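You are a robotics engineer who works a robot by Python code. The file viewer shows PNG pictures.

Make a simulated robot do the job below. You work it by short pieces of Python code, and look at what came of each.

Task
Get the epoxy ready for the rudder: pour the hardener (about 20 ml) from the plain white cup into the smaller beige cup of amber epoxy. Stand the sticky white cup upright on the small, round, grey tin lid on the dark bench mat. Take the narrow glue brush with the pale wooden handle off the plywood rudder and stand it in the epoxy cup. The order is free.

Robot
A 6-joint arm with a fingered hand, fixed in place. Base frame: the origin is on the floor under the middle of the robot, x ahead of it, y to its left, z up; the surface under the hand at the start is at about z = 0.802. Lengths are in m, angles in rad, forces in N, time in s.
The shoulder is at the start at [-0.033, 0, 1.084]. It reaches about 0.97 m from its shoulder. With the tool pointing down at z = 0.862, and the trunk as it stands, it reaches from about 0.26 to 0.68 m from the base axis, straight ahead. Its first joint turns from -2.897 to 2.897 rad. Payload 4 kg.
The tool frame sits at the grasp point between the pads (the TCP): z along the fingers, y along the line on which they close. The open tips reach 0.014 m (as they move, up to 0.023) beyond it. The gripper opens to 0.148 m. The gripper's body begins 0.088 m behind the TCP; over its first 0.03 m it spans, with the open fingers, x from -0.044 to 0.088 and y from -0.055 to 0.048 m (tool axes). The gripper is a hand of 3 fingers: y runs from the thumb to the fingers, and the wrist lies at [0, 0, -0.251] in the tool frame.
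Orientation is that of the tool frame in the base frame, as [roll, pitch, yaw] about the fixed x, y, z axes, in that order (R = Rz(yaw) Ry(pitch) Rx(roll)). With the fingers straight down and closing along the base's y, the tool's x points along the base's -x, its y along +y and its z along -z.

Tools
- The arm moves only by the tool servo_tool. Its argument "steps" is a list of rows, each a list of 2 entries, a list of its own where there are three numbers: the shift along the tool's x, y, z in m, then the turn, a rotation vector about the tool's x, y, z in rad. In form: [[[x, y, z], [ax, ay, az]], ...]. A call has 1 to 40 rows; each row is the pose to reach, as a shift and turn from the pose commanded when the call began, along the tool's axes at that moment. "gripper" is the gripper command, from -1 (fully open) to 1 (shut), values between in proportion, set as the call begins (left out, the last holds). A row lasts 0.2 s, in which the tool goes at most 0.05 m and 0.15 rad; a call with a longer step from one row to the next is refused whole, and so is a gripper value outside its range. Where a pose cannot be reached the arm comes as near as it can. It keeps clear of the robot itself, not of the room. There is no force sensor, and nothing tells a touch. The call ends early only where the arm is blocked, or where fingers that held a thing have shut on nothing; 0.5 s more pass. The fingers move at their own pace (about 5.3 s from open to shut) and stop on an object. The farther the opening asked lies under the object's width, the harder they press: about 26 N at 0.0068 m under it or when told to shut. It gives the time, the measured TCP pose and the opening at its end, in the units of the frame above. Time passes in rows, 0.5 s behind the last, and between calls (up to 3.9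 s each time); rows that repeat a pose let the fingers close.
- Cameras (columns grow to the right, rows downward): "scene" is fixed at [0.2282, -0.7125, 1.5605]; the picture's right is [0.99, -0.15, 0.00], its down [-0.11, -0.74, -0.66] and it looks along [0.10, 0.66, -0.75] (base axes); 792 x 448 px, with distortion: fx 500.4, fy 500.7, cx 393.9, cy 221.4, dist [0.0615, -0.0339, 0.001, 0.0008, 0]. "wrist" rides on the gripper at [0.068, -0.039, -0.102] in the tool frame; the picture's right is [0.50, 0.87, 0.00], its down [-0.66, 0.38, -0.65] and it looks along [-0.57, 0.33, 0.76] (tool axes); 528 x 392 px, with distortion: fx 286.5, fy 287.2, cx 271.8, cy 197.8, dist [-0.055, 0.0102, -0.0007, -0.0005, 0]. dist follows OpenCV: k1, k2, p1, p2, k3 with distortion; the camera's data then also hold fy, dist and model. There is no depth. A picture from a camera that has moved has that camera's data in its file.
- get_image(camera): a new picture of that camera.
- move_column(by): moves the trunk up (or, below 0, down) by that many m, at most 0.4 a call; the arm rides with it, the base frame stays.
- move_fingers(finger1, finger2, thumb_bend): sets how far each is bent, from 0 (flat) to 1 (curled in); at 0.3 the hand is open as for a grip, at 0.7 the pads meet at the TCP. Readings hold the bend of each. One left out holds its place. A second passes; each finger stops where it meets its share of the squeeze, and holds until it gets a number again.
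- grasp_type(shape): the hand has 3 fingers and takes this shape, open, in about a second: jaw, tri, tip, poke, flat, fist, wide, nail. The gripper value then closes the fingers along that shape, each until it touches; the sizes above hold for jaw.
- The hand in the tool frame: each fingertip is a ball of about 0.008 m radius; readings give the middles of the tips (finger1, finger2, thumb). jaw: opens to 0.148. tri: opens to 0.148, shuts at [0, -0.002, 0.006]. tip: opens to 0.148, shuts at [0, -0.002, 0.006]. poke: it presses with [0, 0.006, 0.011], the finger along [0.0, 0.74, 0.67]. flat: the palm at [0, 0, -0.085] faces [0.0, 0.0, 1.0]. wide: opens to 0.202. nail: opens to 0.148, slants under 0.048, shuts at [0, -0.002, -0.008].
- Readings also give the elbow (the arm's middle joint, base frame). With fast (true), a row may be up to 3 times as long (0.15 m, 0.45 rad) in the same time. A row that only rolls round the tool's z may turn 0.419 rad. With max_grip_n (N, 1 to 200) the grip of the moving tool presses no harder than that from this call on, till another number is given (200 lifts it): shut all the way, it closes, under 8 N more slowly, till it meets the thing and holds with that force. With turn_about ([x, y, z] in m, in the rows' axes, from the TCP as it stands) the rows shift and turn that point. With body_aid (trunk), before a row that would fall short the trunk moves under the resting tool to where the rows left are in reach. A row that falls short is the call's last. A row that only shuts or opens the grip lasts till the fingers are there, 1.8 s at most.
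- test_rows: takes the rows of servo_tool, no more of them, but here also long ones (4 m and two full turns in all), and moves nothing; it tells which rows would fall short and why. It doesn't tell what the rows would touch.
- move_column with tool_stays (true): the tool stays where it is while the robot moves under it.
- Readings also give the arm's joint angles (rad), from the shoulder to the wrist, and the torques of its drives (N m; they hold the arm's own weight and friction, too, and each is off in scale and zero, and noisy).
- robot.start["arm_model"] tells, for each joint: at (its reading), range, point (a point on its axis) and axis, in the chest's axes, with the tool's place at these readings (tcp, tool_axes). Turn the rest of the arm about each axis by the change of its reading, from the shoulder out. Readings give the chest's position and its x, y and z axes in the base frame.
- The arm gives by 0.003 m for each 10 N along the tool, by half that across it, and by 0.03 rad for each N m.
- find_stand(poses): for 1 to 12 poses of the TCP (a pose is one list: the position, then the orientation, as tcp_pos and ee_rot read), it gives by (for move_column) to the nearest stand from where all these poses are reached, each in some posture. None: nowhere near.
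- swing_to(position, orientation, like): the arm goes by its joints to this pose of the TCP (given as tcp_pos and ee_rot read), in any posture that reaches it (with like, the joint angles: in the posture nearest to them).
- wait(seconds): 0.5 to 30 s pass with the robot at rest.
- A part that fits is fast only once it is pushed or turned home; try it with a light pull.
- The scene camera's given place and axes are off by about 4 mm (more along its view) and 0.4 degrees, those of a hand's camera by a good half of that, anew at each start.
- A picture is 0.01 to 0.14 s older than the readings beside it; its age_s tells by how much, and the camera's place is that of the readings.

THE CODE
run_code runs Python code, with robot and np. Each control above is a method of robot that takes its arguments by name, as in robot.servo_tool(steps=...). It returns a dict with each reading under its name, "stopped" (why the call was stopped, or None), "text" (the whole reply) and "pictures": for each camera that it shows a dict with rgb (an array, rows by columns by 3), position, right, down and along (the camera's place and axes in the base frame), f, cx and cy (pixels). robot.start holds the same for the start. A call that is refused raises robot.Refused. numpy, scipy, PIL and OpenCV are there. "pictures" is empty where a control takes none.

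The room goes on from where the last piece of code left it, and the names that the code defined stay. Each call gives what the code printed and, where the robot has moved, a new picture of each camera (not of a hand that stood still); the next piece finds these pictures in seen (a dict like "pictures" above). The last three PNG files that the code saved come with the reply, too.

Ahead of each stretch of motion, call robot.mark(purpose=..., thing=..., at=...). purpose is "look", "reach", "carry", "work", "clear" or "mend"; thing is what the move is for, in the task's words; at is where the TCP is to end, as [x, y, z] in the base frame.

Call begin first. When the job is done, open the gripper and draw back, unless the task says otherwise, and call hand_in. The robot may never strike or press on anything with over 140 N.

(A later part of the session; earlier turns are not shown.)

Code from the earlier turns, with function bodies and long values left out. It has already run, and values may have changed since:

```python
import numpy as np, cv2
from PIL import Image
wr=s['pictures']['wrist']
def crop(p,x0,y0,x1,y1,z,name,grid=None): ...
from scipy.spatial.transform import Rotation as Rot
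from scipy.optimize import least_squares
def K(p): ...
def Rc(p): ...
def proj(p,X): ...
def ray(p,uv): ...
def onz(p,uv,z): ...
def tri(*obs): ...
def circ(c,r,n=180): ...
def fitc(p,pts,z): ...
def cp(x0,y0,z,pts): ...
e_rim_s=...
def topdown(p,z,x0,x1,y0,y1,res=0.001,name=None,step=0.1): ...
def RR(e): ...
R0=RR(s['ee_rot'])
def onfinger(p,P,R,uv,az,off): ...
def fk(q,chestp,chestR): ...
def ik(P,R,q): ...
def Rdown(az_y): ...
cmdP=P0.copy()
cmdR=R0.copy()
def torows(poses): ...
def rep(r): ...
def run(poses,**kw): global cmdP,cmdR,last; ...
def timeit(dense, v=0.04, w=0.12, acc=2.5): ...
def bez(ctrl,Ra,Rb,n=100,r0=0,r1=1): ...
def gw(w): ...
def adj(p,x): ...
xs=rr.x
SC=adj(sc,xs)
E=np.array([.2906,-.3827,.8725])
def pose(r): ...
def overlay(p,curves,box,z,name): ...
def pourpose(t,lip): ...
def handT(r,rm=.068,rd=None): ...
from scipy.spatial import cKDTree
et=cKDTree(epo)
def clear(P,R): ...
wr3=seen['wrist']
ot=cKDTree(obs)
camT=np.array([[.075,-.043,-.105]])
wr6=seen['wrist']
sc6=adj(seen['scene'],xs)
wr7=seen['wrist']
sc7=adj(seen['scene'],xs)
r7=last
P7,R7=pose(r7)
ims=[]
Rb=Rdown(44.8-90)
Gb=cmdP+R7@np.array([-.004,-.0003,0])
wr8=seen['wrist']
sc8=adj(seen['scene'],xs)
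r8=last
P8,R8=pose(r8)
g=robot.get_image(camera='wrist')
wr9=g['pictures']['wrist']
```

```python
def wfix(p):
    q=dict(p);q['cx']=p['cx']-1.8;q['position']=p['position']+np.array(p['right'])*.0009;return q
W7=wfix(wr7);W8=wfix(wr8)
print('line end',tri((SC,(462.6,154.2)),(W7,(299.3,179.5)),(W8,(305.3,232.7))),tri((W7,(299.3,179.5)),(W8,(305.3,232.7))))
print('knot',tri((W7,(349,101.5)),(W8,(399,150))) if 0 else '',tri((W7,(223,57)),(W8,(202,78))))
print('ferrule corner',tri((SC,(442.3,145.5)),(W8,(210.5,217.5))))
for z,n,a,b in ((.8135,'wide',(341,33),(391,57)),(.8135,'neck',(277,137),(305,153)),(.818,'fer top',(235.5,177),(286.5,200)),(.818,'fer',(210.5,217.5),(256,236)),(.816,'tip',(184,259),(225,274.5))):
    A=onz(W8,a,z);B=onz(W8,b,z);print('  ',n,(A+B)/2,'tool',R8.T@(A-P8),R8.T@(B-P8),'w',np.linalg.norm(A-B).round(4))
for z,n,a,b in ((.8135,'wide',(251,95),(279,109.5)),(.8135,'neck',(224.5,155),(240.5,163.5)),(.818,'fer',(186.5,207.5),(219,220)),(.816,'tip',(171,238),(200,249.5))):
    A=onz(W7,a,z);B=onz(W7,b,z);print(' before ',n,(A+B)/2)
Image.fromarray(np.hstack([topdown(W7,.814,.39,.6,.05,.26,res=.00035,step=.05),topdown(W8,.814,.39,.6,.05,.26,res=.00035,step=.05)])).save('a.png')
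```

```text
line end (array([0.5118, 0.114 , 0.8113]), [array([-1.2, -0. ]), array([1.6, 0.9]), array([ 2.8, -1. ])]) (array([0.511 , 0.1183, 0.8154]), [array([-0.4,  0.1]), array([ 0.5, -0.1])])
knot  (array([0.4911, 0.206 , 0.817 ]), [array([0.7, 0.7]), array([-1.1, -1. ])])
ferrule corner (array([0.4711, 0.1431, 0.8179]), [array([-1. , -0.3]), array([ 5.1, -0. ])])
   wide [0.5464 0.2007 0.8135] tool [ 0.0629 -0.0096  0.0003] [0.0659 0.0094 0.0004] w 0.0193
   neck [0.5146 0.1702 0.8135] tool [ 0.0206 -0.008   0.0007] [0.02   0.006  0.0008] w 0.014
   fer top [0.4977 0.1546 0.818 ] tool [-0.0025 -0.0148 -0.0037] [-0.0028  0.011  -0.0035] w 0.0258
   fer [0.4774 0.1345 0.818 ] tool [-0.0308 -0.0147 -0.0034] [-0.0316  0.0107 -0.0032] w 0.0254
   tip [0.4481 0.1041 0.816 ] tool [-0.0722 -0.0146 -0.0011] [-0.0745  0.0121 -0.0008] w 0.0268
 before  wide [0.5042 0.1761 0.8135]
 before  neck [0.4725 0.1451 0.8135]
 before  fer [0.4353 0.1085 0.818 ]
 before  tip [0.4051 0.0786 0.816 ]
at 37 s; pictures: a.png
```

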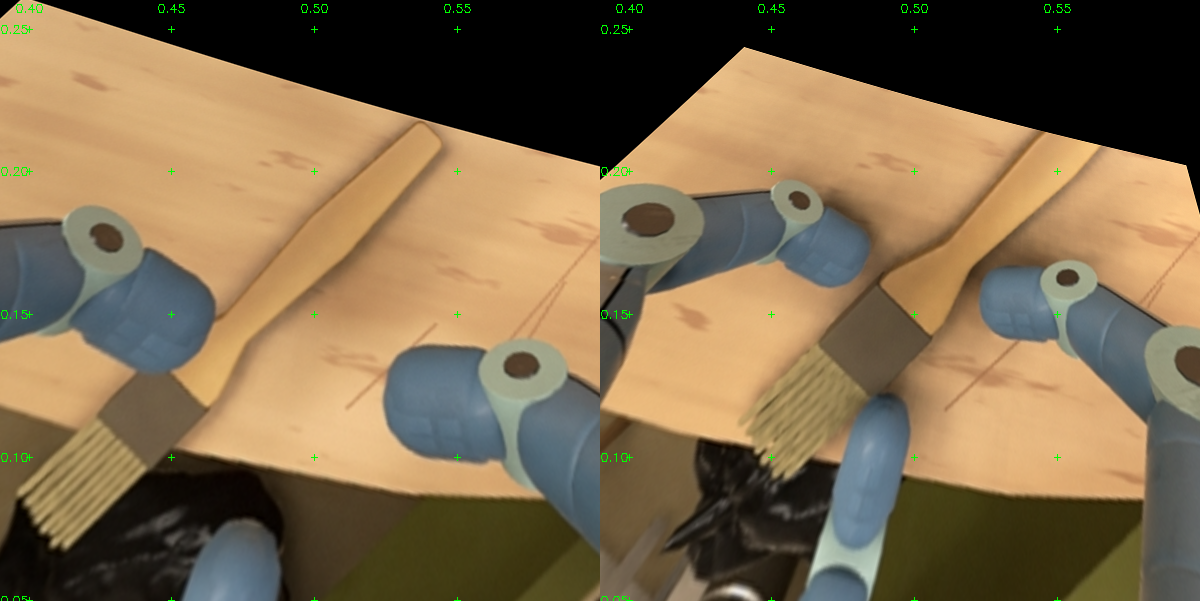

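```python
Gb=np.array([.5425,.1844,.8105]);Rb=Rdown(44.5-90)
robot.mark(purpose='mend',thing='narrow glue brush',at=Gb.tolist())
a=cmdP.copy()
ps=[(a+[0,0,.008],cmdR),(a+[0,0,.02],cmdR)]+[(a+(Gb-a)*f+[0,0,h],Rb) for f,h in((.2,.028),(.6,.029),(.92,.024),(1,.016),(1,.009),(1,.004),(1,0))]
r=run(ps)
```

```text
{'stopped': None, 'time_s': 39.4, 'tcp_pos': [0.5419, 0.1829, 0.8125], 'ee_rot': [-3.136, 0.001, 0.776], 'width': 0.0476, 'bend': [0.62, 0.62, 0.5], 'fingertips': [[0.0275, 0.0143, -0.0078], [-0.026, 0.0146, -0.0088], [0.0006, -0.0312, -0.0082]], 'joint angles': [-0.309, 0.794, 0.0, 1.375, -0.063, 0.819, 1.143], 'joint torques': [1.23, -22.27, -0.95, -4.75, -0.05, 0.18, -0.06], 'chest position': [-0.0641, -0.0001, 1.0887]}
cmd [0.5425 0.1844 0.8105] err [-0.0006 -0.0015  0.002 ] [ 0.0033  0.0046 -0.0007]
at 40 s; pictures: scene, wrist
```

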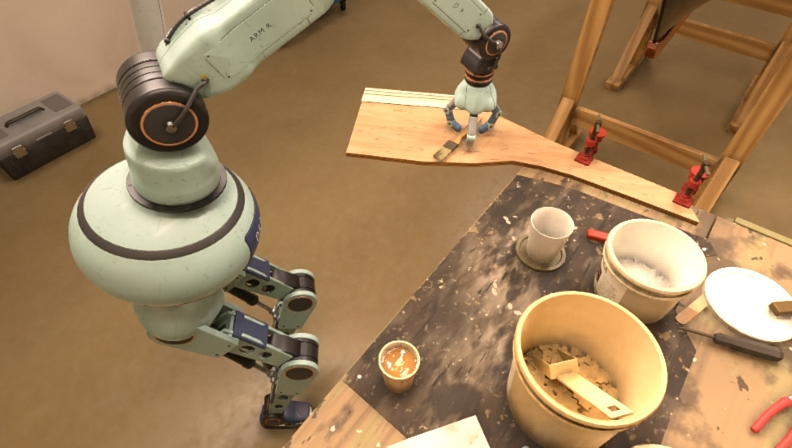

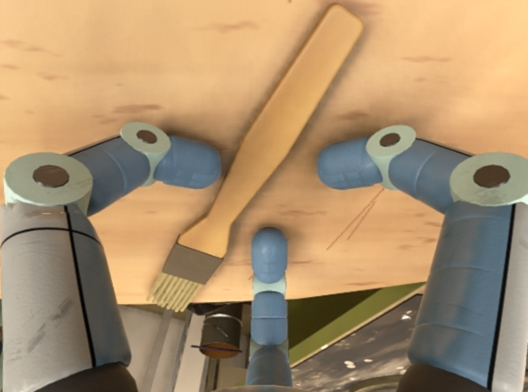

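```python
wr10=seen['wrist'];r10=last
robot.mark(purpose='reach',thing='narrow glue brush',at=Gb.tolist())
r=run([(Gb,Rb)],gripper=1,max_grip_n=5);print(r['text'])
```

```text
{'stopped': None, 'time_s': 42.1, 'tcp_pos': [0.5417, 0.1829, 0.8121], 'ee_rot': [-3.136, 0.001, 0.776], 'width': 0.0133, 'bend': [0.74, 0.74, 0.54], 'fingertips': [[0.0067, 0.0047, -0.0087], [-0.0072, 0.0054, -0.0084], [-0.0009, -0.023, -0.008]], 'joint angles': [-0.309, 0.794, 0.0, 1.375, -0.063, 0.819, 1.143], 'joint torques': [0.23, -21.63, -0.66, -5.56, -0.04, 0.1, 0.01], 'chest position': [-0.0642, -0.0003, 1.0886]}
cmd [0.5425 0.1844 0.8105] err [-0.0008 -0.0015  0.0016] [ 0.0033  0.0046 -0.0007]
time_s: 42.1
tcp_pos: [0.5417, 0.1829, 0.8121]
ee_rot: [-3.136, 0.001, 0.776]
width: 0.0133
shape: nail
bend: [0.74, 0.74, 0.54]
fingertips: [[0.0067, 0.0047, -0.0087], [-0.0072, 0.0054, -0.0084], [-0.0009, -0.023, -0.008]]
joint angles: [-0.309, 0.794, 0.0, 1.375, -0.063, 0.819, 1.143]
joint torques: [0.23, -21.63, -0.66, -5.56, -0.04, 0.1, 0.01]
elbow: [0.2819, 0.0915, 1.2703]
joints allow a turn about the tool's z of: [1.745, -4.014]
trunk travel left (down, up): [-0.236, 0.08]
chest position: [-0.0642, -0.0003, 1.0886]
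chest axes: [[0.9867, 0.0, -0.1625], [0.0, 1.0, 0.0001], [0.1625, -0.0001, 0.9867]]
at 42 s; pictures: scene, wrist
```

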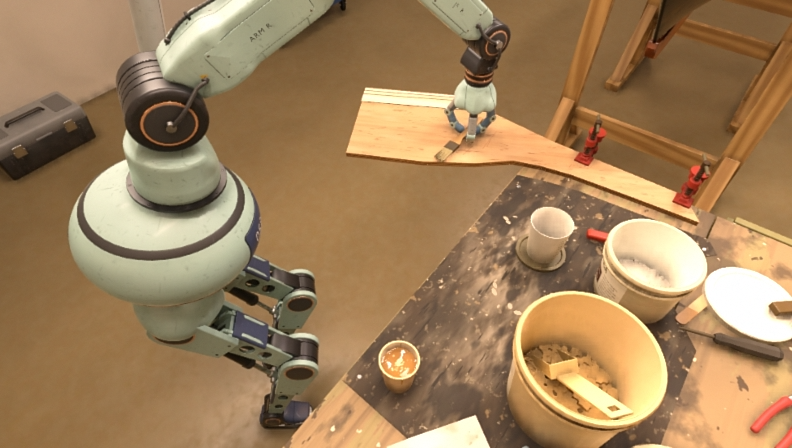

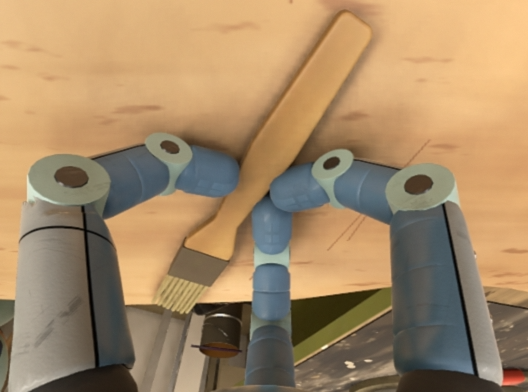

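```python
wr11=seen['wrist'];r11=last
crop(wr11,140,80,390,330,4,'a.png')
robot.mark(purpose='carry',thing='narrow glue brush',at=(Gb+[0,0,.04]).tolist())
r=run([(Gb+[0,0,h],Rb) for h in(.004,.010,.018,.026,.034,.04)])
g=robot.get_image(camera='wrist');crop(g['pictures']['wrist'],140,80,390,330,4,'b.png')
```

```text
{'stopped': None, 'time_s': 43.7, 'tcp_pos': [0.5407, 0.1841, 0.8506], 'ee_rot': [-3.136, 0.001, 0.776], 'width': 0.0126, 'bend': [0.74, 0.74, 0.55], 'fingertips': [[0.0067, 0.0047, -0.0087], [-0.0072, 0.0054, -0.0084], [-0.0009, -0.023, -0.008]], 'joint angles': [-0.312, 0.726, 0.0, 1.381, -0.061, 0.881, 1.141], 'joint torques': [-0.19, -22.5, -0.94, -6.34, 0.02, 0.18, 0.07], 'chest position': [-0.064, -0.0002, 1.0886]}
cmd [0.5425 0.1844 0.8505] err [-0.0018 -0.0003  0.0001] [ 0.0033  0.0046 -0.0007]
at 44 s; pictures: scene, wrist, a.png, b.png
```

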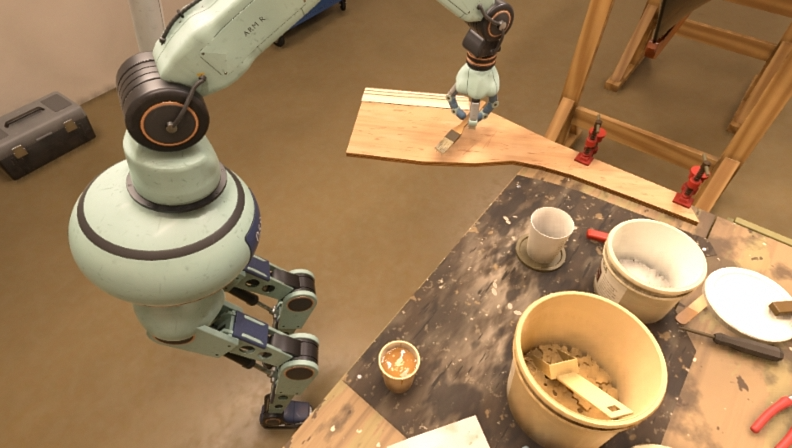

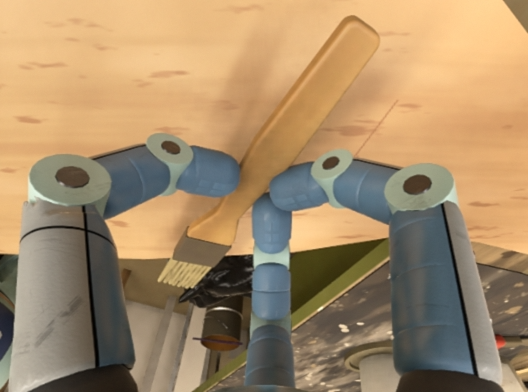

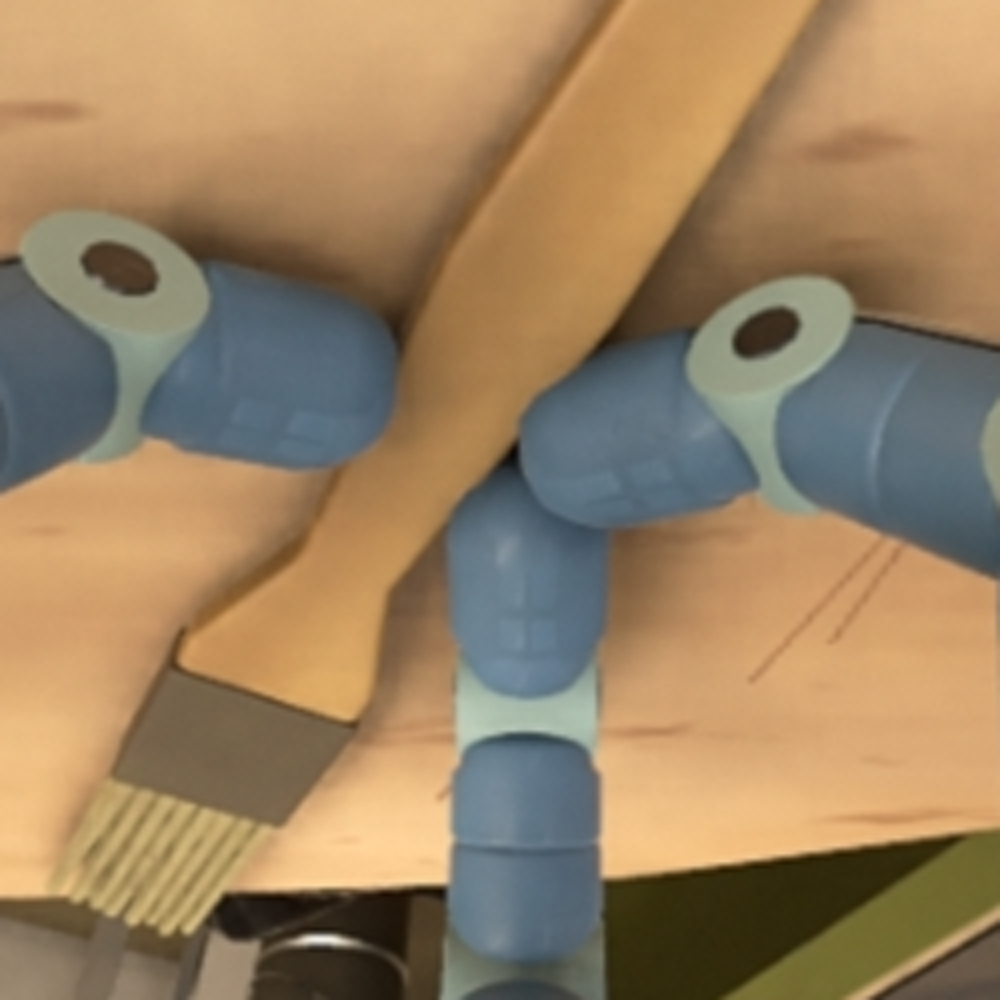

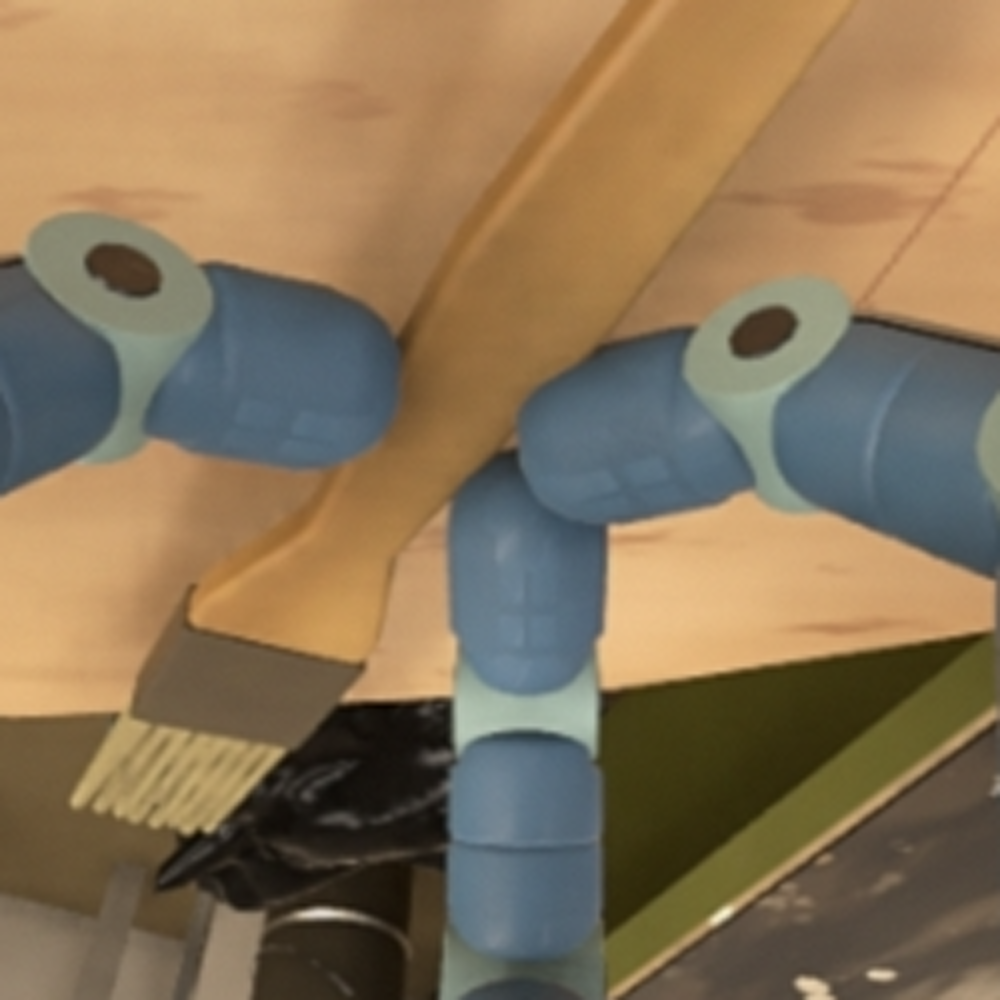

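```python
wr12=g['pictures']['wrist'];wr13=seen['wrist'];r12=last;P12,R12=pose(r12)
wr14=robot.get_image(camera='wrist')['pictures']['wrist'];sc14=adj(robot.get_image(camera='scene')['pictures']['scene'],xs)
Image.fromarray(np.hstack([cv2.resize(w['rgb'][190:310,140:260],None,fx=4,fy=4,interpolation=cv2.INTER_CUBIC) for w in(wr12,wr13,wr14)])).save('a.png')
# wrist camera in the tool frame
CT=wfix(dict(wr,position=np.array([.068,-.039,-.102]),right=R0.T@wr['right'],down=R0.T@wr['down'],along=R0.T@wr['along']))
flat=cp(140,80,4,[(176,668),(358,726),(112,778),(280,826),(48,888),(200,936)])+[(360,19)]
now=cp(140,80,4,[(190,625),(364,664),(132,717),(290,748),(72,805),(210,835)])+[(367,25)]
M=np.array([onz(CT,u,z) for u,z in zip(flat,[-.008]*4+[-.006]*2+[-.005])]);print(M)
piv=np.array([0,-.009,-.004])
def bp(x,X): return (X-piv)@Rot.from_rotvec(x[:3]).as_matrix().T+piv+x[3:]
def fitb(uv):
    rr=least_squares(lambda x:np.r_[(proj(CT,bp(x,M))-np.array(uv)).ravel(),x[3:]/.002],np.zeros(6));return rr.x,np.abs(rr.fun).max()
xb,e=fitb(now);print(np.degrees(xb[:3]),xb[3:],e)
Xw=P12+bp(xb,M)@R12.T;print(Xw)
overlay(sc14,[Xw],(415,80,515,170),10,'b.png')
crop(wr14,140,0,400,310,3,'c.png',10)
```

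```text
[[-0.0526 -0.0194 -0.008 ]
 [-0.0518  0.0058 -0.008 ]
 [-0.0809 -0.0195 -0.008 ]
 [-0.0801  0.006  -0.008 ]
 [-0.1207 -0.0192 -0.006 ]
 [-0.1231  0.008  -0.006 ]
 [ 0.0695 -0.0081 -0.005 ]]
[7.3918 6.7276 0.2449] [ 0.0004 -0.      0.0022] 1.406462308898142
[[0.4898 0.1613 0.8517]
 [0.5079 0.144  0.8484]
 [0.4694 0.1419 0.8484]
 [0.4876 0.1245 0.8451]
 [0.441  0.1148 0.8418]
 [0.4582 0.0939 0.8379]
 [0.5853 0.2377 0.8613]]
at 44 s; pictures: a.png, b.png, c.png
```

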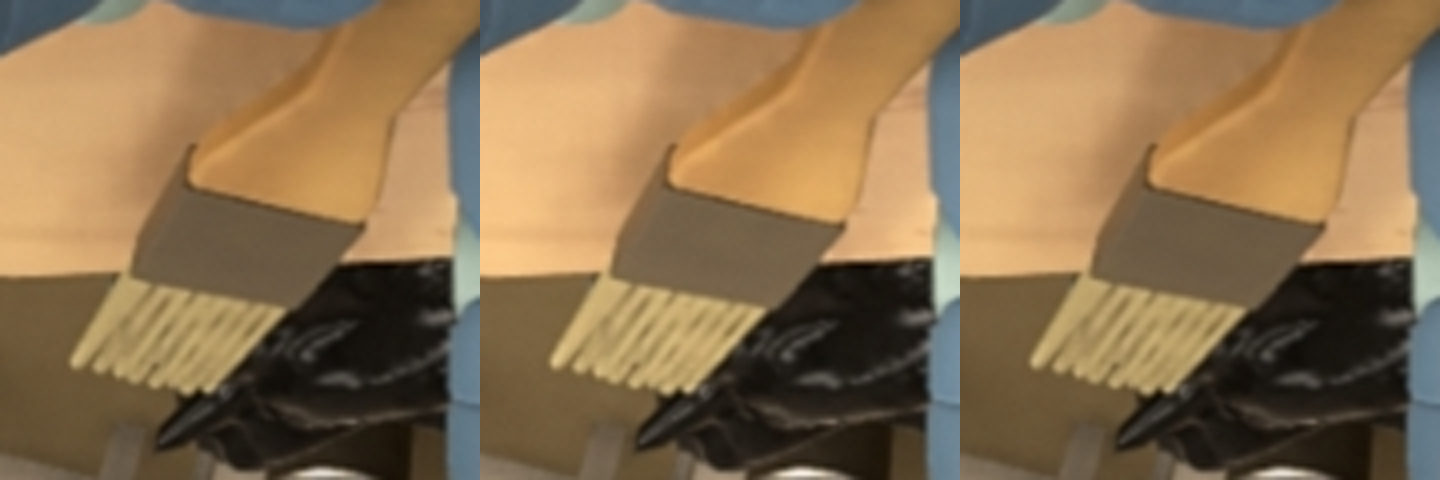

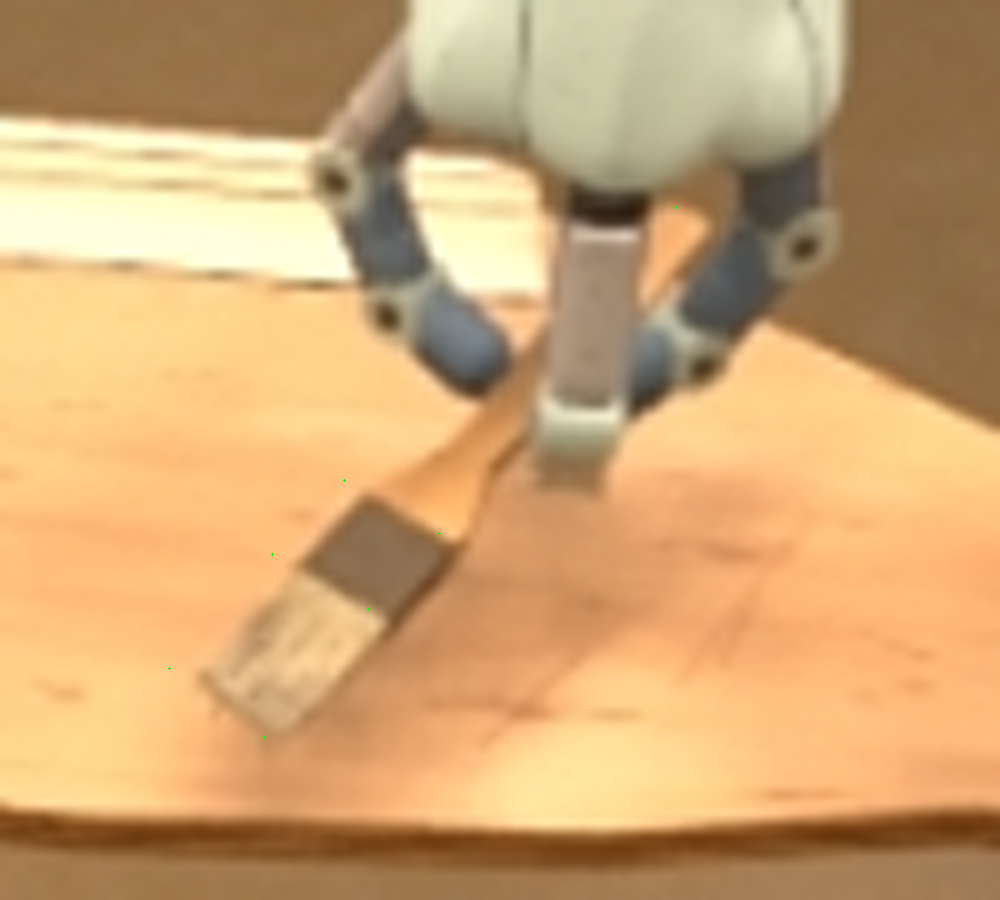

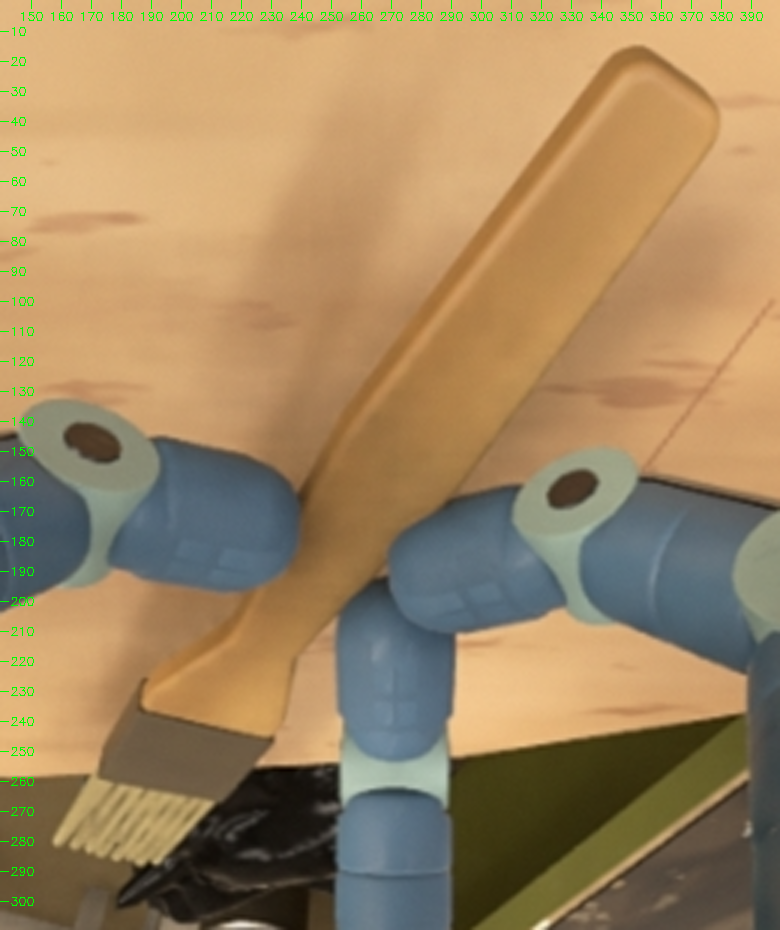

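```python
tip0=np.array([-.122,-.006,-.004])
def brushpose(tip,lean,xb,az=44.5):
    u=np.array([np.cos(np.radians(az)),np.sin(np.radians(az)),0]);l=np.radians(lean)
    x=np.sin(l)*u+[0,0,np.cos(l)];y=np.array([u[1],-u[0],0]);Rw=np.c_[x,y,np.cross(x,y)]
    R=Rw@Rot.from_rotvec(xb[:3]).as_matrix().T
    return np.array(tip)-R@bp(xb,tip0),R
ub=np.array([np.cos(np.radians(44.5)),np.sin(np.radians(44.5)),0])
Ph,Rh=brushpose(E+ub*.005+[0,0,.016],21,xb);print(Ph,Rh)
path3=timeit(bez([cmdP,cmdP+[0.02,0,.10],[.69,.02,1.03],[.50,-.20,1.04],Ph+[.03,.03,.04],Ph],cmdR,Rh,r0=.05,r1=.8),v=.03,w=.08,acc=5)
wc=cKDTree(np.vstack([circ([.595,-.172,z],.037,40) for z in np.linspace(.81,.895,8)]))
bl=bp(xb,np.linspace(tip0,[.07,-.008,-.004],20));q=np.array(last['joint angles'])
for P,R in path3:
    q,e=ik(P,R,q);pts=P+np.vstack([bl,handT(.015,.06,.04),camT,[[0,0,-.15],[0,0,-.25]]])@R.T
    print(P,'tip',P+R@bl[0],'cup',wc.query(pts)[0].min().round(3),'bucket',ot.query(pts)[0].min().round(3),'epoxy',et.query(pts)[0].min().round(3),q.round(2))
print(robot.test_rows(steps=torows(path3+[brushpose([E[0]-.006,E[1]-.006,.806],22,xb)]))['text'])
```

```text
[ 0.3299 -0.3527  1.0017] [[ 0.3341  0.6128  0.7161]
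 [ 0.3237 -0.7882  0.5234]
 [ 0.8852  0.0569 -0.4617]]
[0.5431 0.1843 0.8533] tip [0.4518 0.105  0.8405] cup 0.269 bucket 0.371 epoxy 0.484 [-0.32  0.73  0.    1.37 -0.06  0.89  1.15]
[0.5453 0.1835 0.8618] tip [0.4539 0.1042 0.8489] cup 0.268 bucket 0.37 epoxy 0.483 [-0.31  0.72  0.    1.36 -0.06  0.91  1.14]
[0.5498 0.1803 0.8752] tip [0.4584 0.101  0.8624] cup 0.266 bucket 0.365 epoxy 0.481 [-0.31  0.71  0.    1.34 -0.06  0.94  1.13]
[0.557  0.1724 0.8926] tip [0.4656 0.0932 0.8788] cup 0.258 bucket 0.355 epoxy 0.476 [-0.29  0.69  0.    1.31 -0.05  0.97  1.11]
[0.566  0.1579 0.9124] tip [0.4749 0.0792 0.8951] cup 0.241 bucket 0.34 epoxy 0.467 [-0.26  0.66  0.    1.31 -0.03  0.98  1.07]
[0.5745 0.1377 0.9315] tip [0.4839 0.0599 0.9082] cup 0.221 bucket 0.321 epoxy 0.453 [-0.22  0.61  0.    1.34  0.    0.95  1.01]
[0.5804 0.1144 0.9481] tip [0.4908 0.0381 0.9174] cup 0.199 bucket 0.301 epoxy 0.437 [-0.16  0.56  0.    1.39  0.06  0.9   0.93]
[0.5835 0.0892 0.9623] tip [0.4955 0.0148 0.9234] cup 0.177 bucket 0.28 epoxy 0.419 [-0.1   0.51  0.    1.45  0.14  0.84  0.83]
[0.5837 0.0628 0.9746] tip [ 0.4979 -0.0091  0.9272] cup 0.156 bucket 0.261 epoxy 0.4 [-0.03  0.46  0.    1.52  0.24  0.78  0.7 ]
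[0.5812 0.0359 0.9851] tip [ 0.4981 -0.0331  0.9292] cup 0.137 bucket 0.244 epoxy 0.38 [0.04 0.41 0.   1.59 0.37 0.73 0.54]
[0.5762 0.0089 0.9941] tip [ 0.4964 -0.0568  0.93  ] cup 0.12 bucket 0.229 epoxy 0.359 [0.11 0.37 0.   1.65 0.53 0.69 0.35]
[ 0.569  -0.0182  1.0018] tip [ 0.493  -0.0802  0.9299] cup 0.106 bucket 0.216 epoxy 0.338 [0.2  0.34 0.   1.72 0.7  0.68 0.14]
[ 0.5597 -0.045   1.0084] tip [ 0.4878 -0.1031  0.9292] cup 0.097 bucket 0.205 epoxy 0.316 [ 0.28  0.32  0.    1.77  0.87  0.7  -0.06]
[ 0.5487 -0.0714  1.0139] tip [ 0.4813 -0.1255  0.9282] cup 0.092 bucket 0.197 epoxy 0.295 [ 0.37  0.3   0.    1.82  1.02  0.74 -0.25]
[ 0.5362 -0.0973  1.0185] tip [ 0.4733 -0.1473  0.927 ] cup 0.093 bucket 0.193 epoxy 0.273 [ 0.45  0.3   0.    1.86  1.13  0.8  -0.41]
[ 0.5223 -0.1227  1.0222] tip [ 0.464  -0.1685  0.9257] cup 0.098 bucket 0.17 epoxy 0.25 [ 0.54  0.3   0.    1.89  1.22  0.88 -0.54]
[ 0.5073 -0.1475  1.0252] tip [ 0.4536 -0.1893  0.9243] cup 0.107 bucket 0.15 epoxy 0.228 [ 0.62  0.32  0.    1.91  1.28  0.96 -0.64]
[ 0.4912 -0.1717  1.0274] tip [ 0.4419 -0.2098  0.9229] cup 0.121 bucket 0.133 epoxy 0.205 [ 0.7   0.34  0.    1.92  1.32  1.04 -0.72]
[ 0.4742 -0.1953  1.0289] tip [ 0.4289 -0.23    0.9215] cup 0.137 bucket 0.119 epoxy 0.182 [ 0.78  0.36  0.    1.93  1.33  1.12 -0.79]
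[ 0.4565 -0.2184  1.0297] tip [ 0.4147 -0.25    0.9199] cup 0.156 bucket 0.108 epoxy 0.158 [ 0.85  0.39  0.    1.92  1.34  1.2  -0.84]
[ 0.4379 -0.2409  1.0298] tip [ 0.3992 -0.27    0.9182] cup 0.178 bucket 0.101 epoxy 0.134 [ 0.92  0.42  0.    1.91  1.33  1.27 -0.88]
[ 0.4188 -0.2629  1.029 ] tip [ 0.3821 -0.2902  0.9163] cup 0.201 bucket 0.099 epoxy 0.108 [ 0.98  0.45  0.    1.89  1.31  1.33 -0.91]
[ 0.3991 -0.2843  1.0273] tip [ 0.3633 -0.3108  0.914 ] cup 0.223 bucket 0.1 epoxy 0.083 [ 1.04  0.48  0.    1.87  1.28  1.37 -0.93]
[ 0.3789 -0.3051  1.0242] tip [ 0.3432 -0.3316  0.9109] cup 0.245 bucket 0.102 epoxy 0.057 [ 1.1   0.51  0.    1.84  1.24  1.41 -0.94]
[ 0.3606 -0.3232  1.0196] tip [ 0.3248 -0.3497  0.9064] cup 0.266 bucket 0.107 epoxy 0.038 [ 1.15  0.54  0.    1.81  1.21  1.44 -0.95]
[ 0.3464 -0.3369  1.0142] tip [ 0.3107 -0.3634  0.901 ] cup 0.281 bucket 0.111 epoxy 0.029 [ 1.18  0.57  0.    1.79  1.19  1.46 -0.97]
[ 0.3367 -0.3461  1.0084] tip [ 0.301  -0.3726  0.8952] cup 0.29 bucket 0.114 epoxy 0.028 [ 1.21  0.59  0.    1.77  1.17  1.48 -0.98]
[ 0.3315 -0.3512  1.0036] tip [ 0.2957 -0.3776  0.8904] cup 0.295 bucket 0.116 epoxy 0.03 [ 1.22  0.61  0.    1.76  1.16  1.48 -0.99]
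[ 0.3299 -0.3527  1.0017] tip [ 0.2942 -0.3792  0.8885] cup 0.296 bucket 0.116 epoxy 0.031 [ 1.22  0.61  0.    1.76  1.16  1.48 -0.99]
every row is in reach
fingertips at the last pose, as now bent (base frame): [[0.322, -0.367, 0.928], [0.317, -0.372, 0.916], [0.302, -0.348, 0.92]]
at 44 s; pictures: scene, wrist
```

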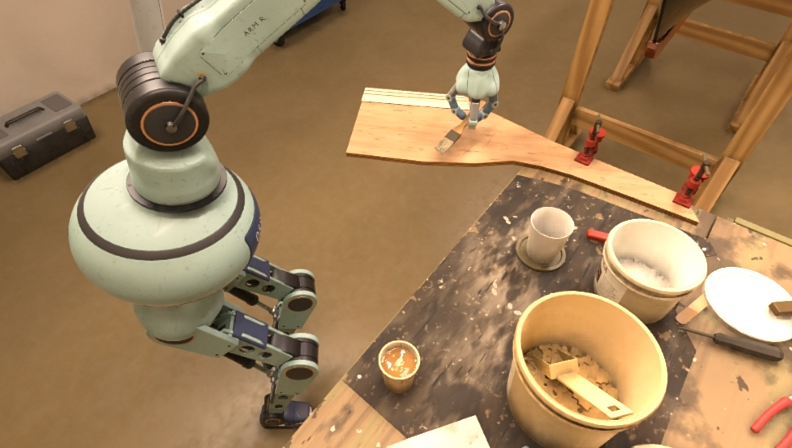

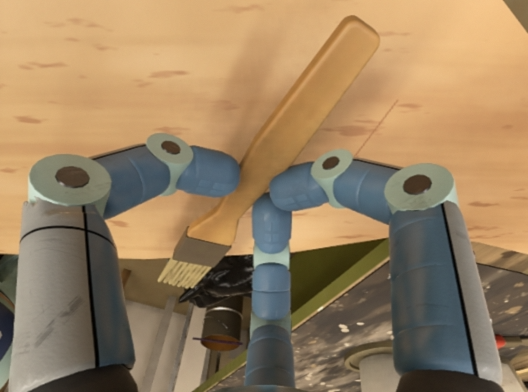

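```python
robot.mark(purpose='carry',thing='narrow glue brush to the epoxy cup',at=Ph.tolist())
r=run(path3)
wr15=robot.get_image(camera='wrist')['pictures']['wrist'];sc15=adj(robot.get_image(camera='scene')['pictures']['scene'],xs);r15=r;P15,R15=pose(r)
Xw=P15+bp(xb,M)@R15.T
overlay(wfix(wr15),[Xw,circ(E,.0305,60)],(110,200,270,360),6,'a.png')
overlay(sc15,[Xw,circ(E,.0305,40)],(350,250,490,400),7,'b.png')
```

```text
{'stopped': None, 'time_s': 50.0, 'tcp_pos': [0.33, -0.3534, 1.0015], 'ee_rot': [3.016, -1.084, 0.775], 'width': 0.012, 'bend': [0.74, 0.74, 0.55], 'fingertips': [[0.0082, 0.005, -0.0074], [-0.0062, 0.0054, -0.0082], [-0.0009, -0.023, -0.008]], 'joint angles': [1.222, 0.618, 0.0, 1.749, 1.157, 1.484, -0.988], 'joint torques': [4.47, -19.72, -0.98, -5.05, 0.57, 0.92, -0.03], 'chest position': [-0.064, -0.0001, 1.0886]}
cmd [ 0.3299 -0.3527  1.0017] err [ 0.0001 -0.0007 -0.0002] [-0.003   0.0011  0.0029]
at 50 s; pictures: scene, wrist, a.png, b.png
```

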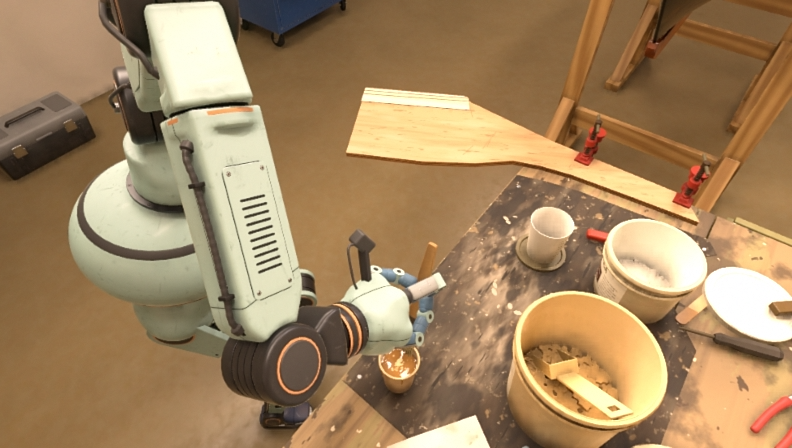

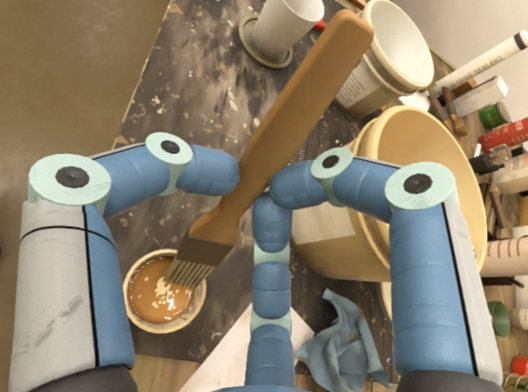

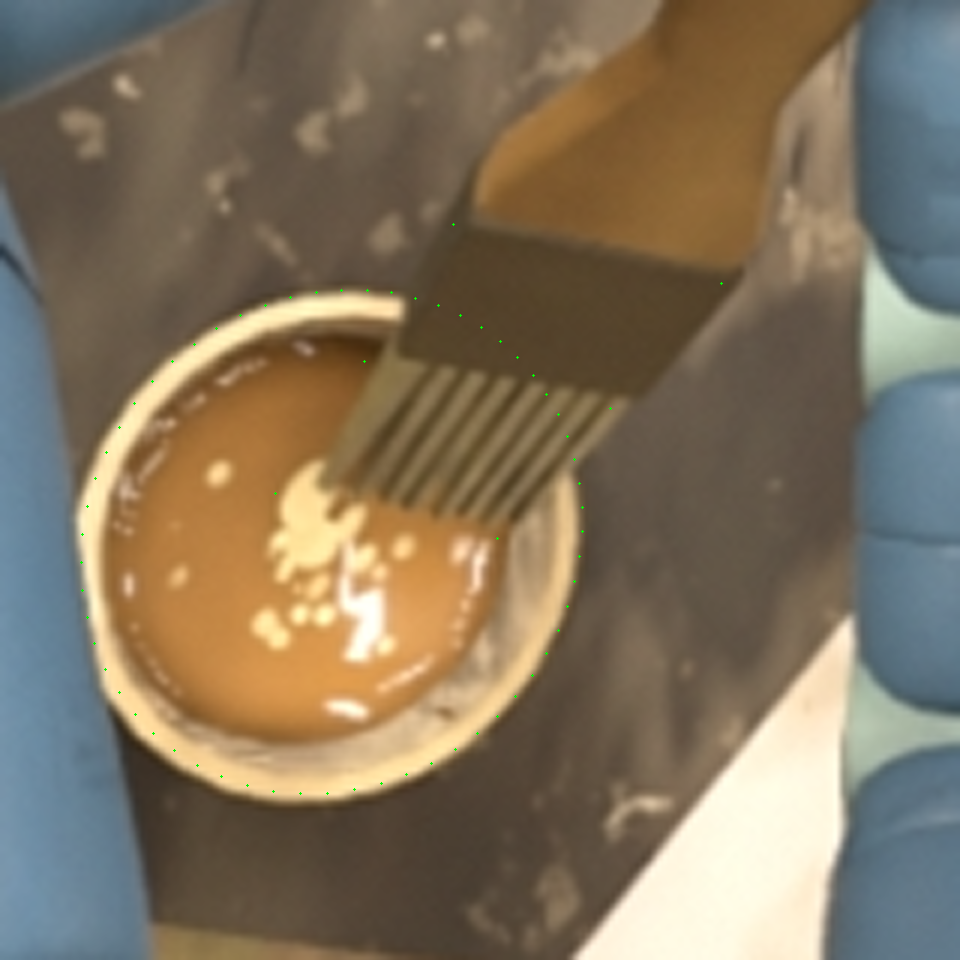

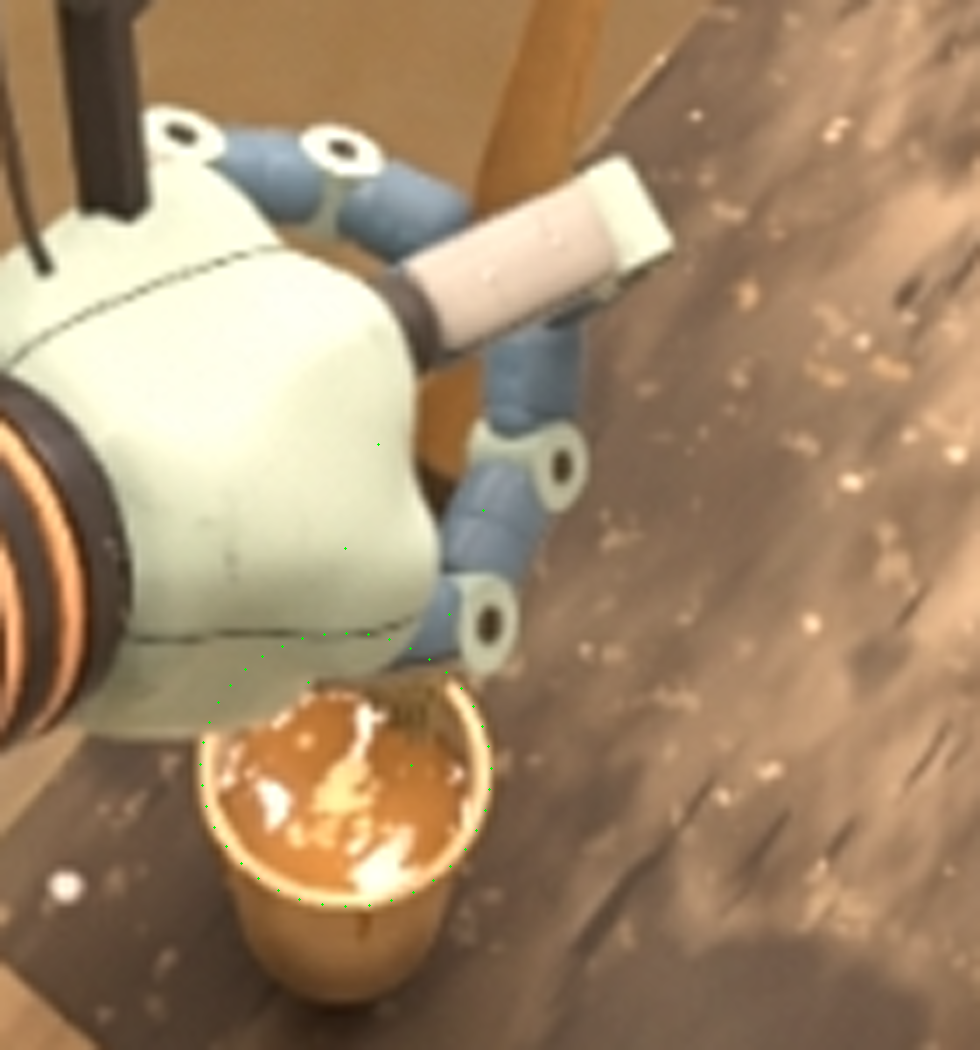

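```python
now=cp(110,200,6,[(474,222),(746,272),(398,355),(640,400),(318,485),(515,528)])+[(361.5,19)]
xb2,e=fitb(now);print(np.degrees(xb2[:3]),xb2[3:],e)
Xw=P15+bp(xb2,M)@R15.T;print(Xw);print('tip',P15+R15@bp(xb2,tip0), 'scene px',proj(sc15,Xw[-2:]))
e15=cp(110,200,6,[(76,520),(110,420),(200,333),(340,289),(578,500),(555,640),(470,748),(310,803),(170,765),(100,680)])
for z in(.868,.872,.876):print(z,fitc(wfix(wr15),e15,z),fitc(SC,e_rim_s,z))
e3=cp(220,110,4,[(600,365),(690,350),(780,372),(462,600),(480,700),(540,795),(630,855),(720,877)])
for z in(.868,.872,.876):print(z,fitc(wfix(wr3),e3,z))
Ec=np.array([.290,-.3825,0])
ins=[brushpose(Ec+ub*o+[0,0,z],l,xb2) for o,z,l in((.003,.874,20),(-.002,.85,20),(-.006,.825,20.5),(-.008,.806,21))]
for P,R in ins:
    print(P,'hand',(et.query(P+handT(.012,.06,.035)@R.T)[0].min()-.011).round(3),(et.query(P+handT(.031,.065,.052)@R.T)[0].min()-.011).round(3),'corners r',np.linalg.norm((P+bp(xb2,M)@R.T-Ec)[:6,:2],axis=1),(P+bp(xb2,M)@R.T)[:6,2])
```

```text
[ 7.6099  7.2086 -1.4908] [ 0.0008 -0.0006  0.0019] 2.782349060913816
[[ 0.3007 -0.3564  0.9546]
 [ 0.3189 -0.3738  0.956 ]
 [ 0.2942 -0.364   0.9282]
 [ 0.3125 -0.3816  0.9296]
 [ 0.2865 -0.3737  0.8903]
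 [ 0.3054 -0.3934  0.8888]
 [ 0.3389 -0.3291  1.068 ]]
tip [ 0.297  -0.382   0.8887] scene px [[410.4491 359.3312]
 [432.9113 244.1697]]
0.868 (array([ 0.2904, -0.3833,  0.0317]), np.float64(0.0004005742693079517)) (array([ 0.291 , -0.3804,  0.0312]), np.float64(0.000359876455881758))
0.872 (array([ 0.2899, -0.3828,  0.0311]), np.float64(0.00039384599634948586)) (array([ 0.2906, -0.3823,  0.031 ]), np.float64(0.0003578056298455985))
0.876 (array([ 0.2893, -0.3823,  0.0306]), np.float64(0.00038711772345026776)) (array([ 0.2902, -0.3842,  0.0308]), np.float64(0.0003557348038151706))
0.868 (array([ 0.2932, -0.3807,  0.0318]), np.float64(0.000767363790320573))
0.872 (array([ 0.2913, -0.3796,  0.0308]), np.float64(0.0007443734877369337))
0.876 (array([ 0.2893, -0.3785,  0.0299]), np.float64(0.0007213831852913057))
[ 0.3268 -0.3558  0.9873] hand 0.081 0.072 corners r [0.0266 0.0261 0.0189 0.0181 0.0133 0.014 ] [0.9406 0.9413 0.914  0.9147 0.8759 0.8737]
[ 0.3232 -0.3593  0.9633] hand 0.058 0.048 corners r [0.0224 0.0217 0.0158 0.0147 0.0136 0.0146] [0.9166 0.9173 0.89   0.8907 0.8519 0.8497]
[ 0.321  -0.3614  0.9379] hand 0.034 0.023 corners r [0.0198 0.019  0.0143 0.0129 0.0151 0.0162] [0.8914 0.8921 0.8649 0.8656 0.827  0.8247]
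[ 0.3203 -0.3621  0.9185] hand 0.015 0.004 corners r [0.0188 0.0179 0.0138 0.0124 0.0162 0.0173] [0.8723 0.8729 0.8458 0.8465 0.808  0.8057]
at 50 s; pictures: none, as the robot has not moved
```

```python
Ec=np.array([.290,-.382,0])
zs=[.884,.874,.861,.848,.836,.826,.818,.812,.808,.8062]
ins=[brushpose(Ec+ub*np.interp(z,[.806,.825,.85,.888],[-.008,-.006,-.002,.005])+[0,0,z],21.2,xb2) for z in zs]
robot.mark(purpose='carry',thing='narrow glue brush into the epoxy cup',at=ins[-1][0].tolist())
r=run(ins)
wr16=robot.get_image(camera='wrist')['pictures']['wrist'];sc16=adj(robot.get_image(camera='scene')['pictures']['scene'],xs);P16,R16=pose(r)
Xw=P16+bp(xb2,M)@R16.T
overlay(wfix(wr16),[Xw,circ(E,.0305,60)],(100,160,320,380),5,'a.png')
overlay(sc16,[Xw,circ(E,.0305,40)],(350,250,490,400),7,'b.png')
```

```text
{'stopped': None, 'time_s': 52.2, 'tcp_pos': [0.3215, -0.3627, 0.9187], 'ee_rot': [3.073, -1.074, 0.707], 'width': 0.0125, 'bend': [0.74, 0.74, 0.55], 'fingertips': [[0.0074, 0.0046, -0.0086], [-0.0062, 0.0054, -0.0082], [-0.0009, -0.023, -0.008]], 'joint angles': [1.218, 0.78, 0.0, 1.733, 1.173, 1.412, -1.093], 'joint torques': [4.32, -20.69, -0.68, -4.94, 0.5, 0.98, -0.04], 'chest position': [-0.064, -0.0003, 1.0886]}
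cmd [ 0.3206 -0.3613  0.9186] err [ 0.0009 -0.0014  0.0001] [-0.0017  0.0011  0.0014]
at 53 s; pictures: scene, wrist, a.png, b.png
```

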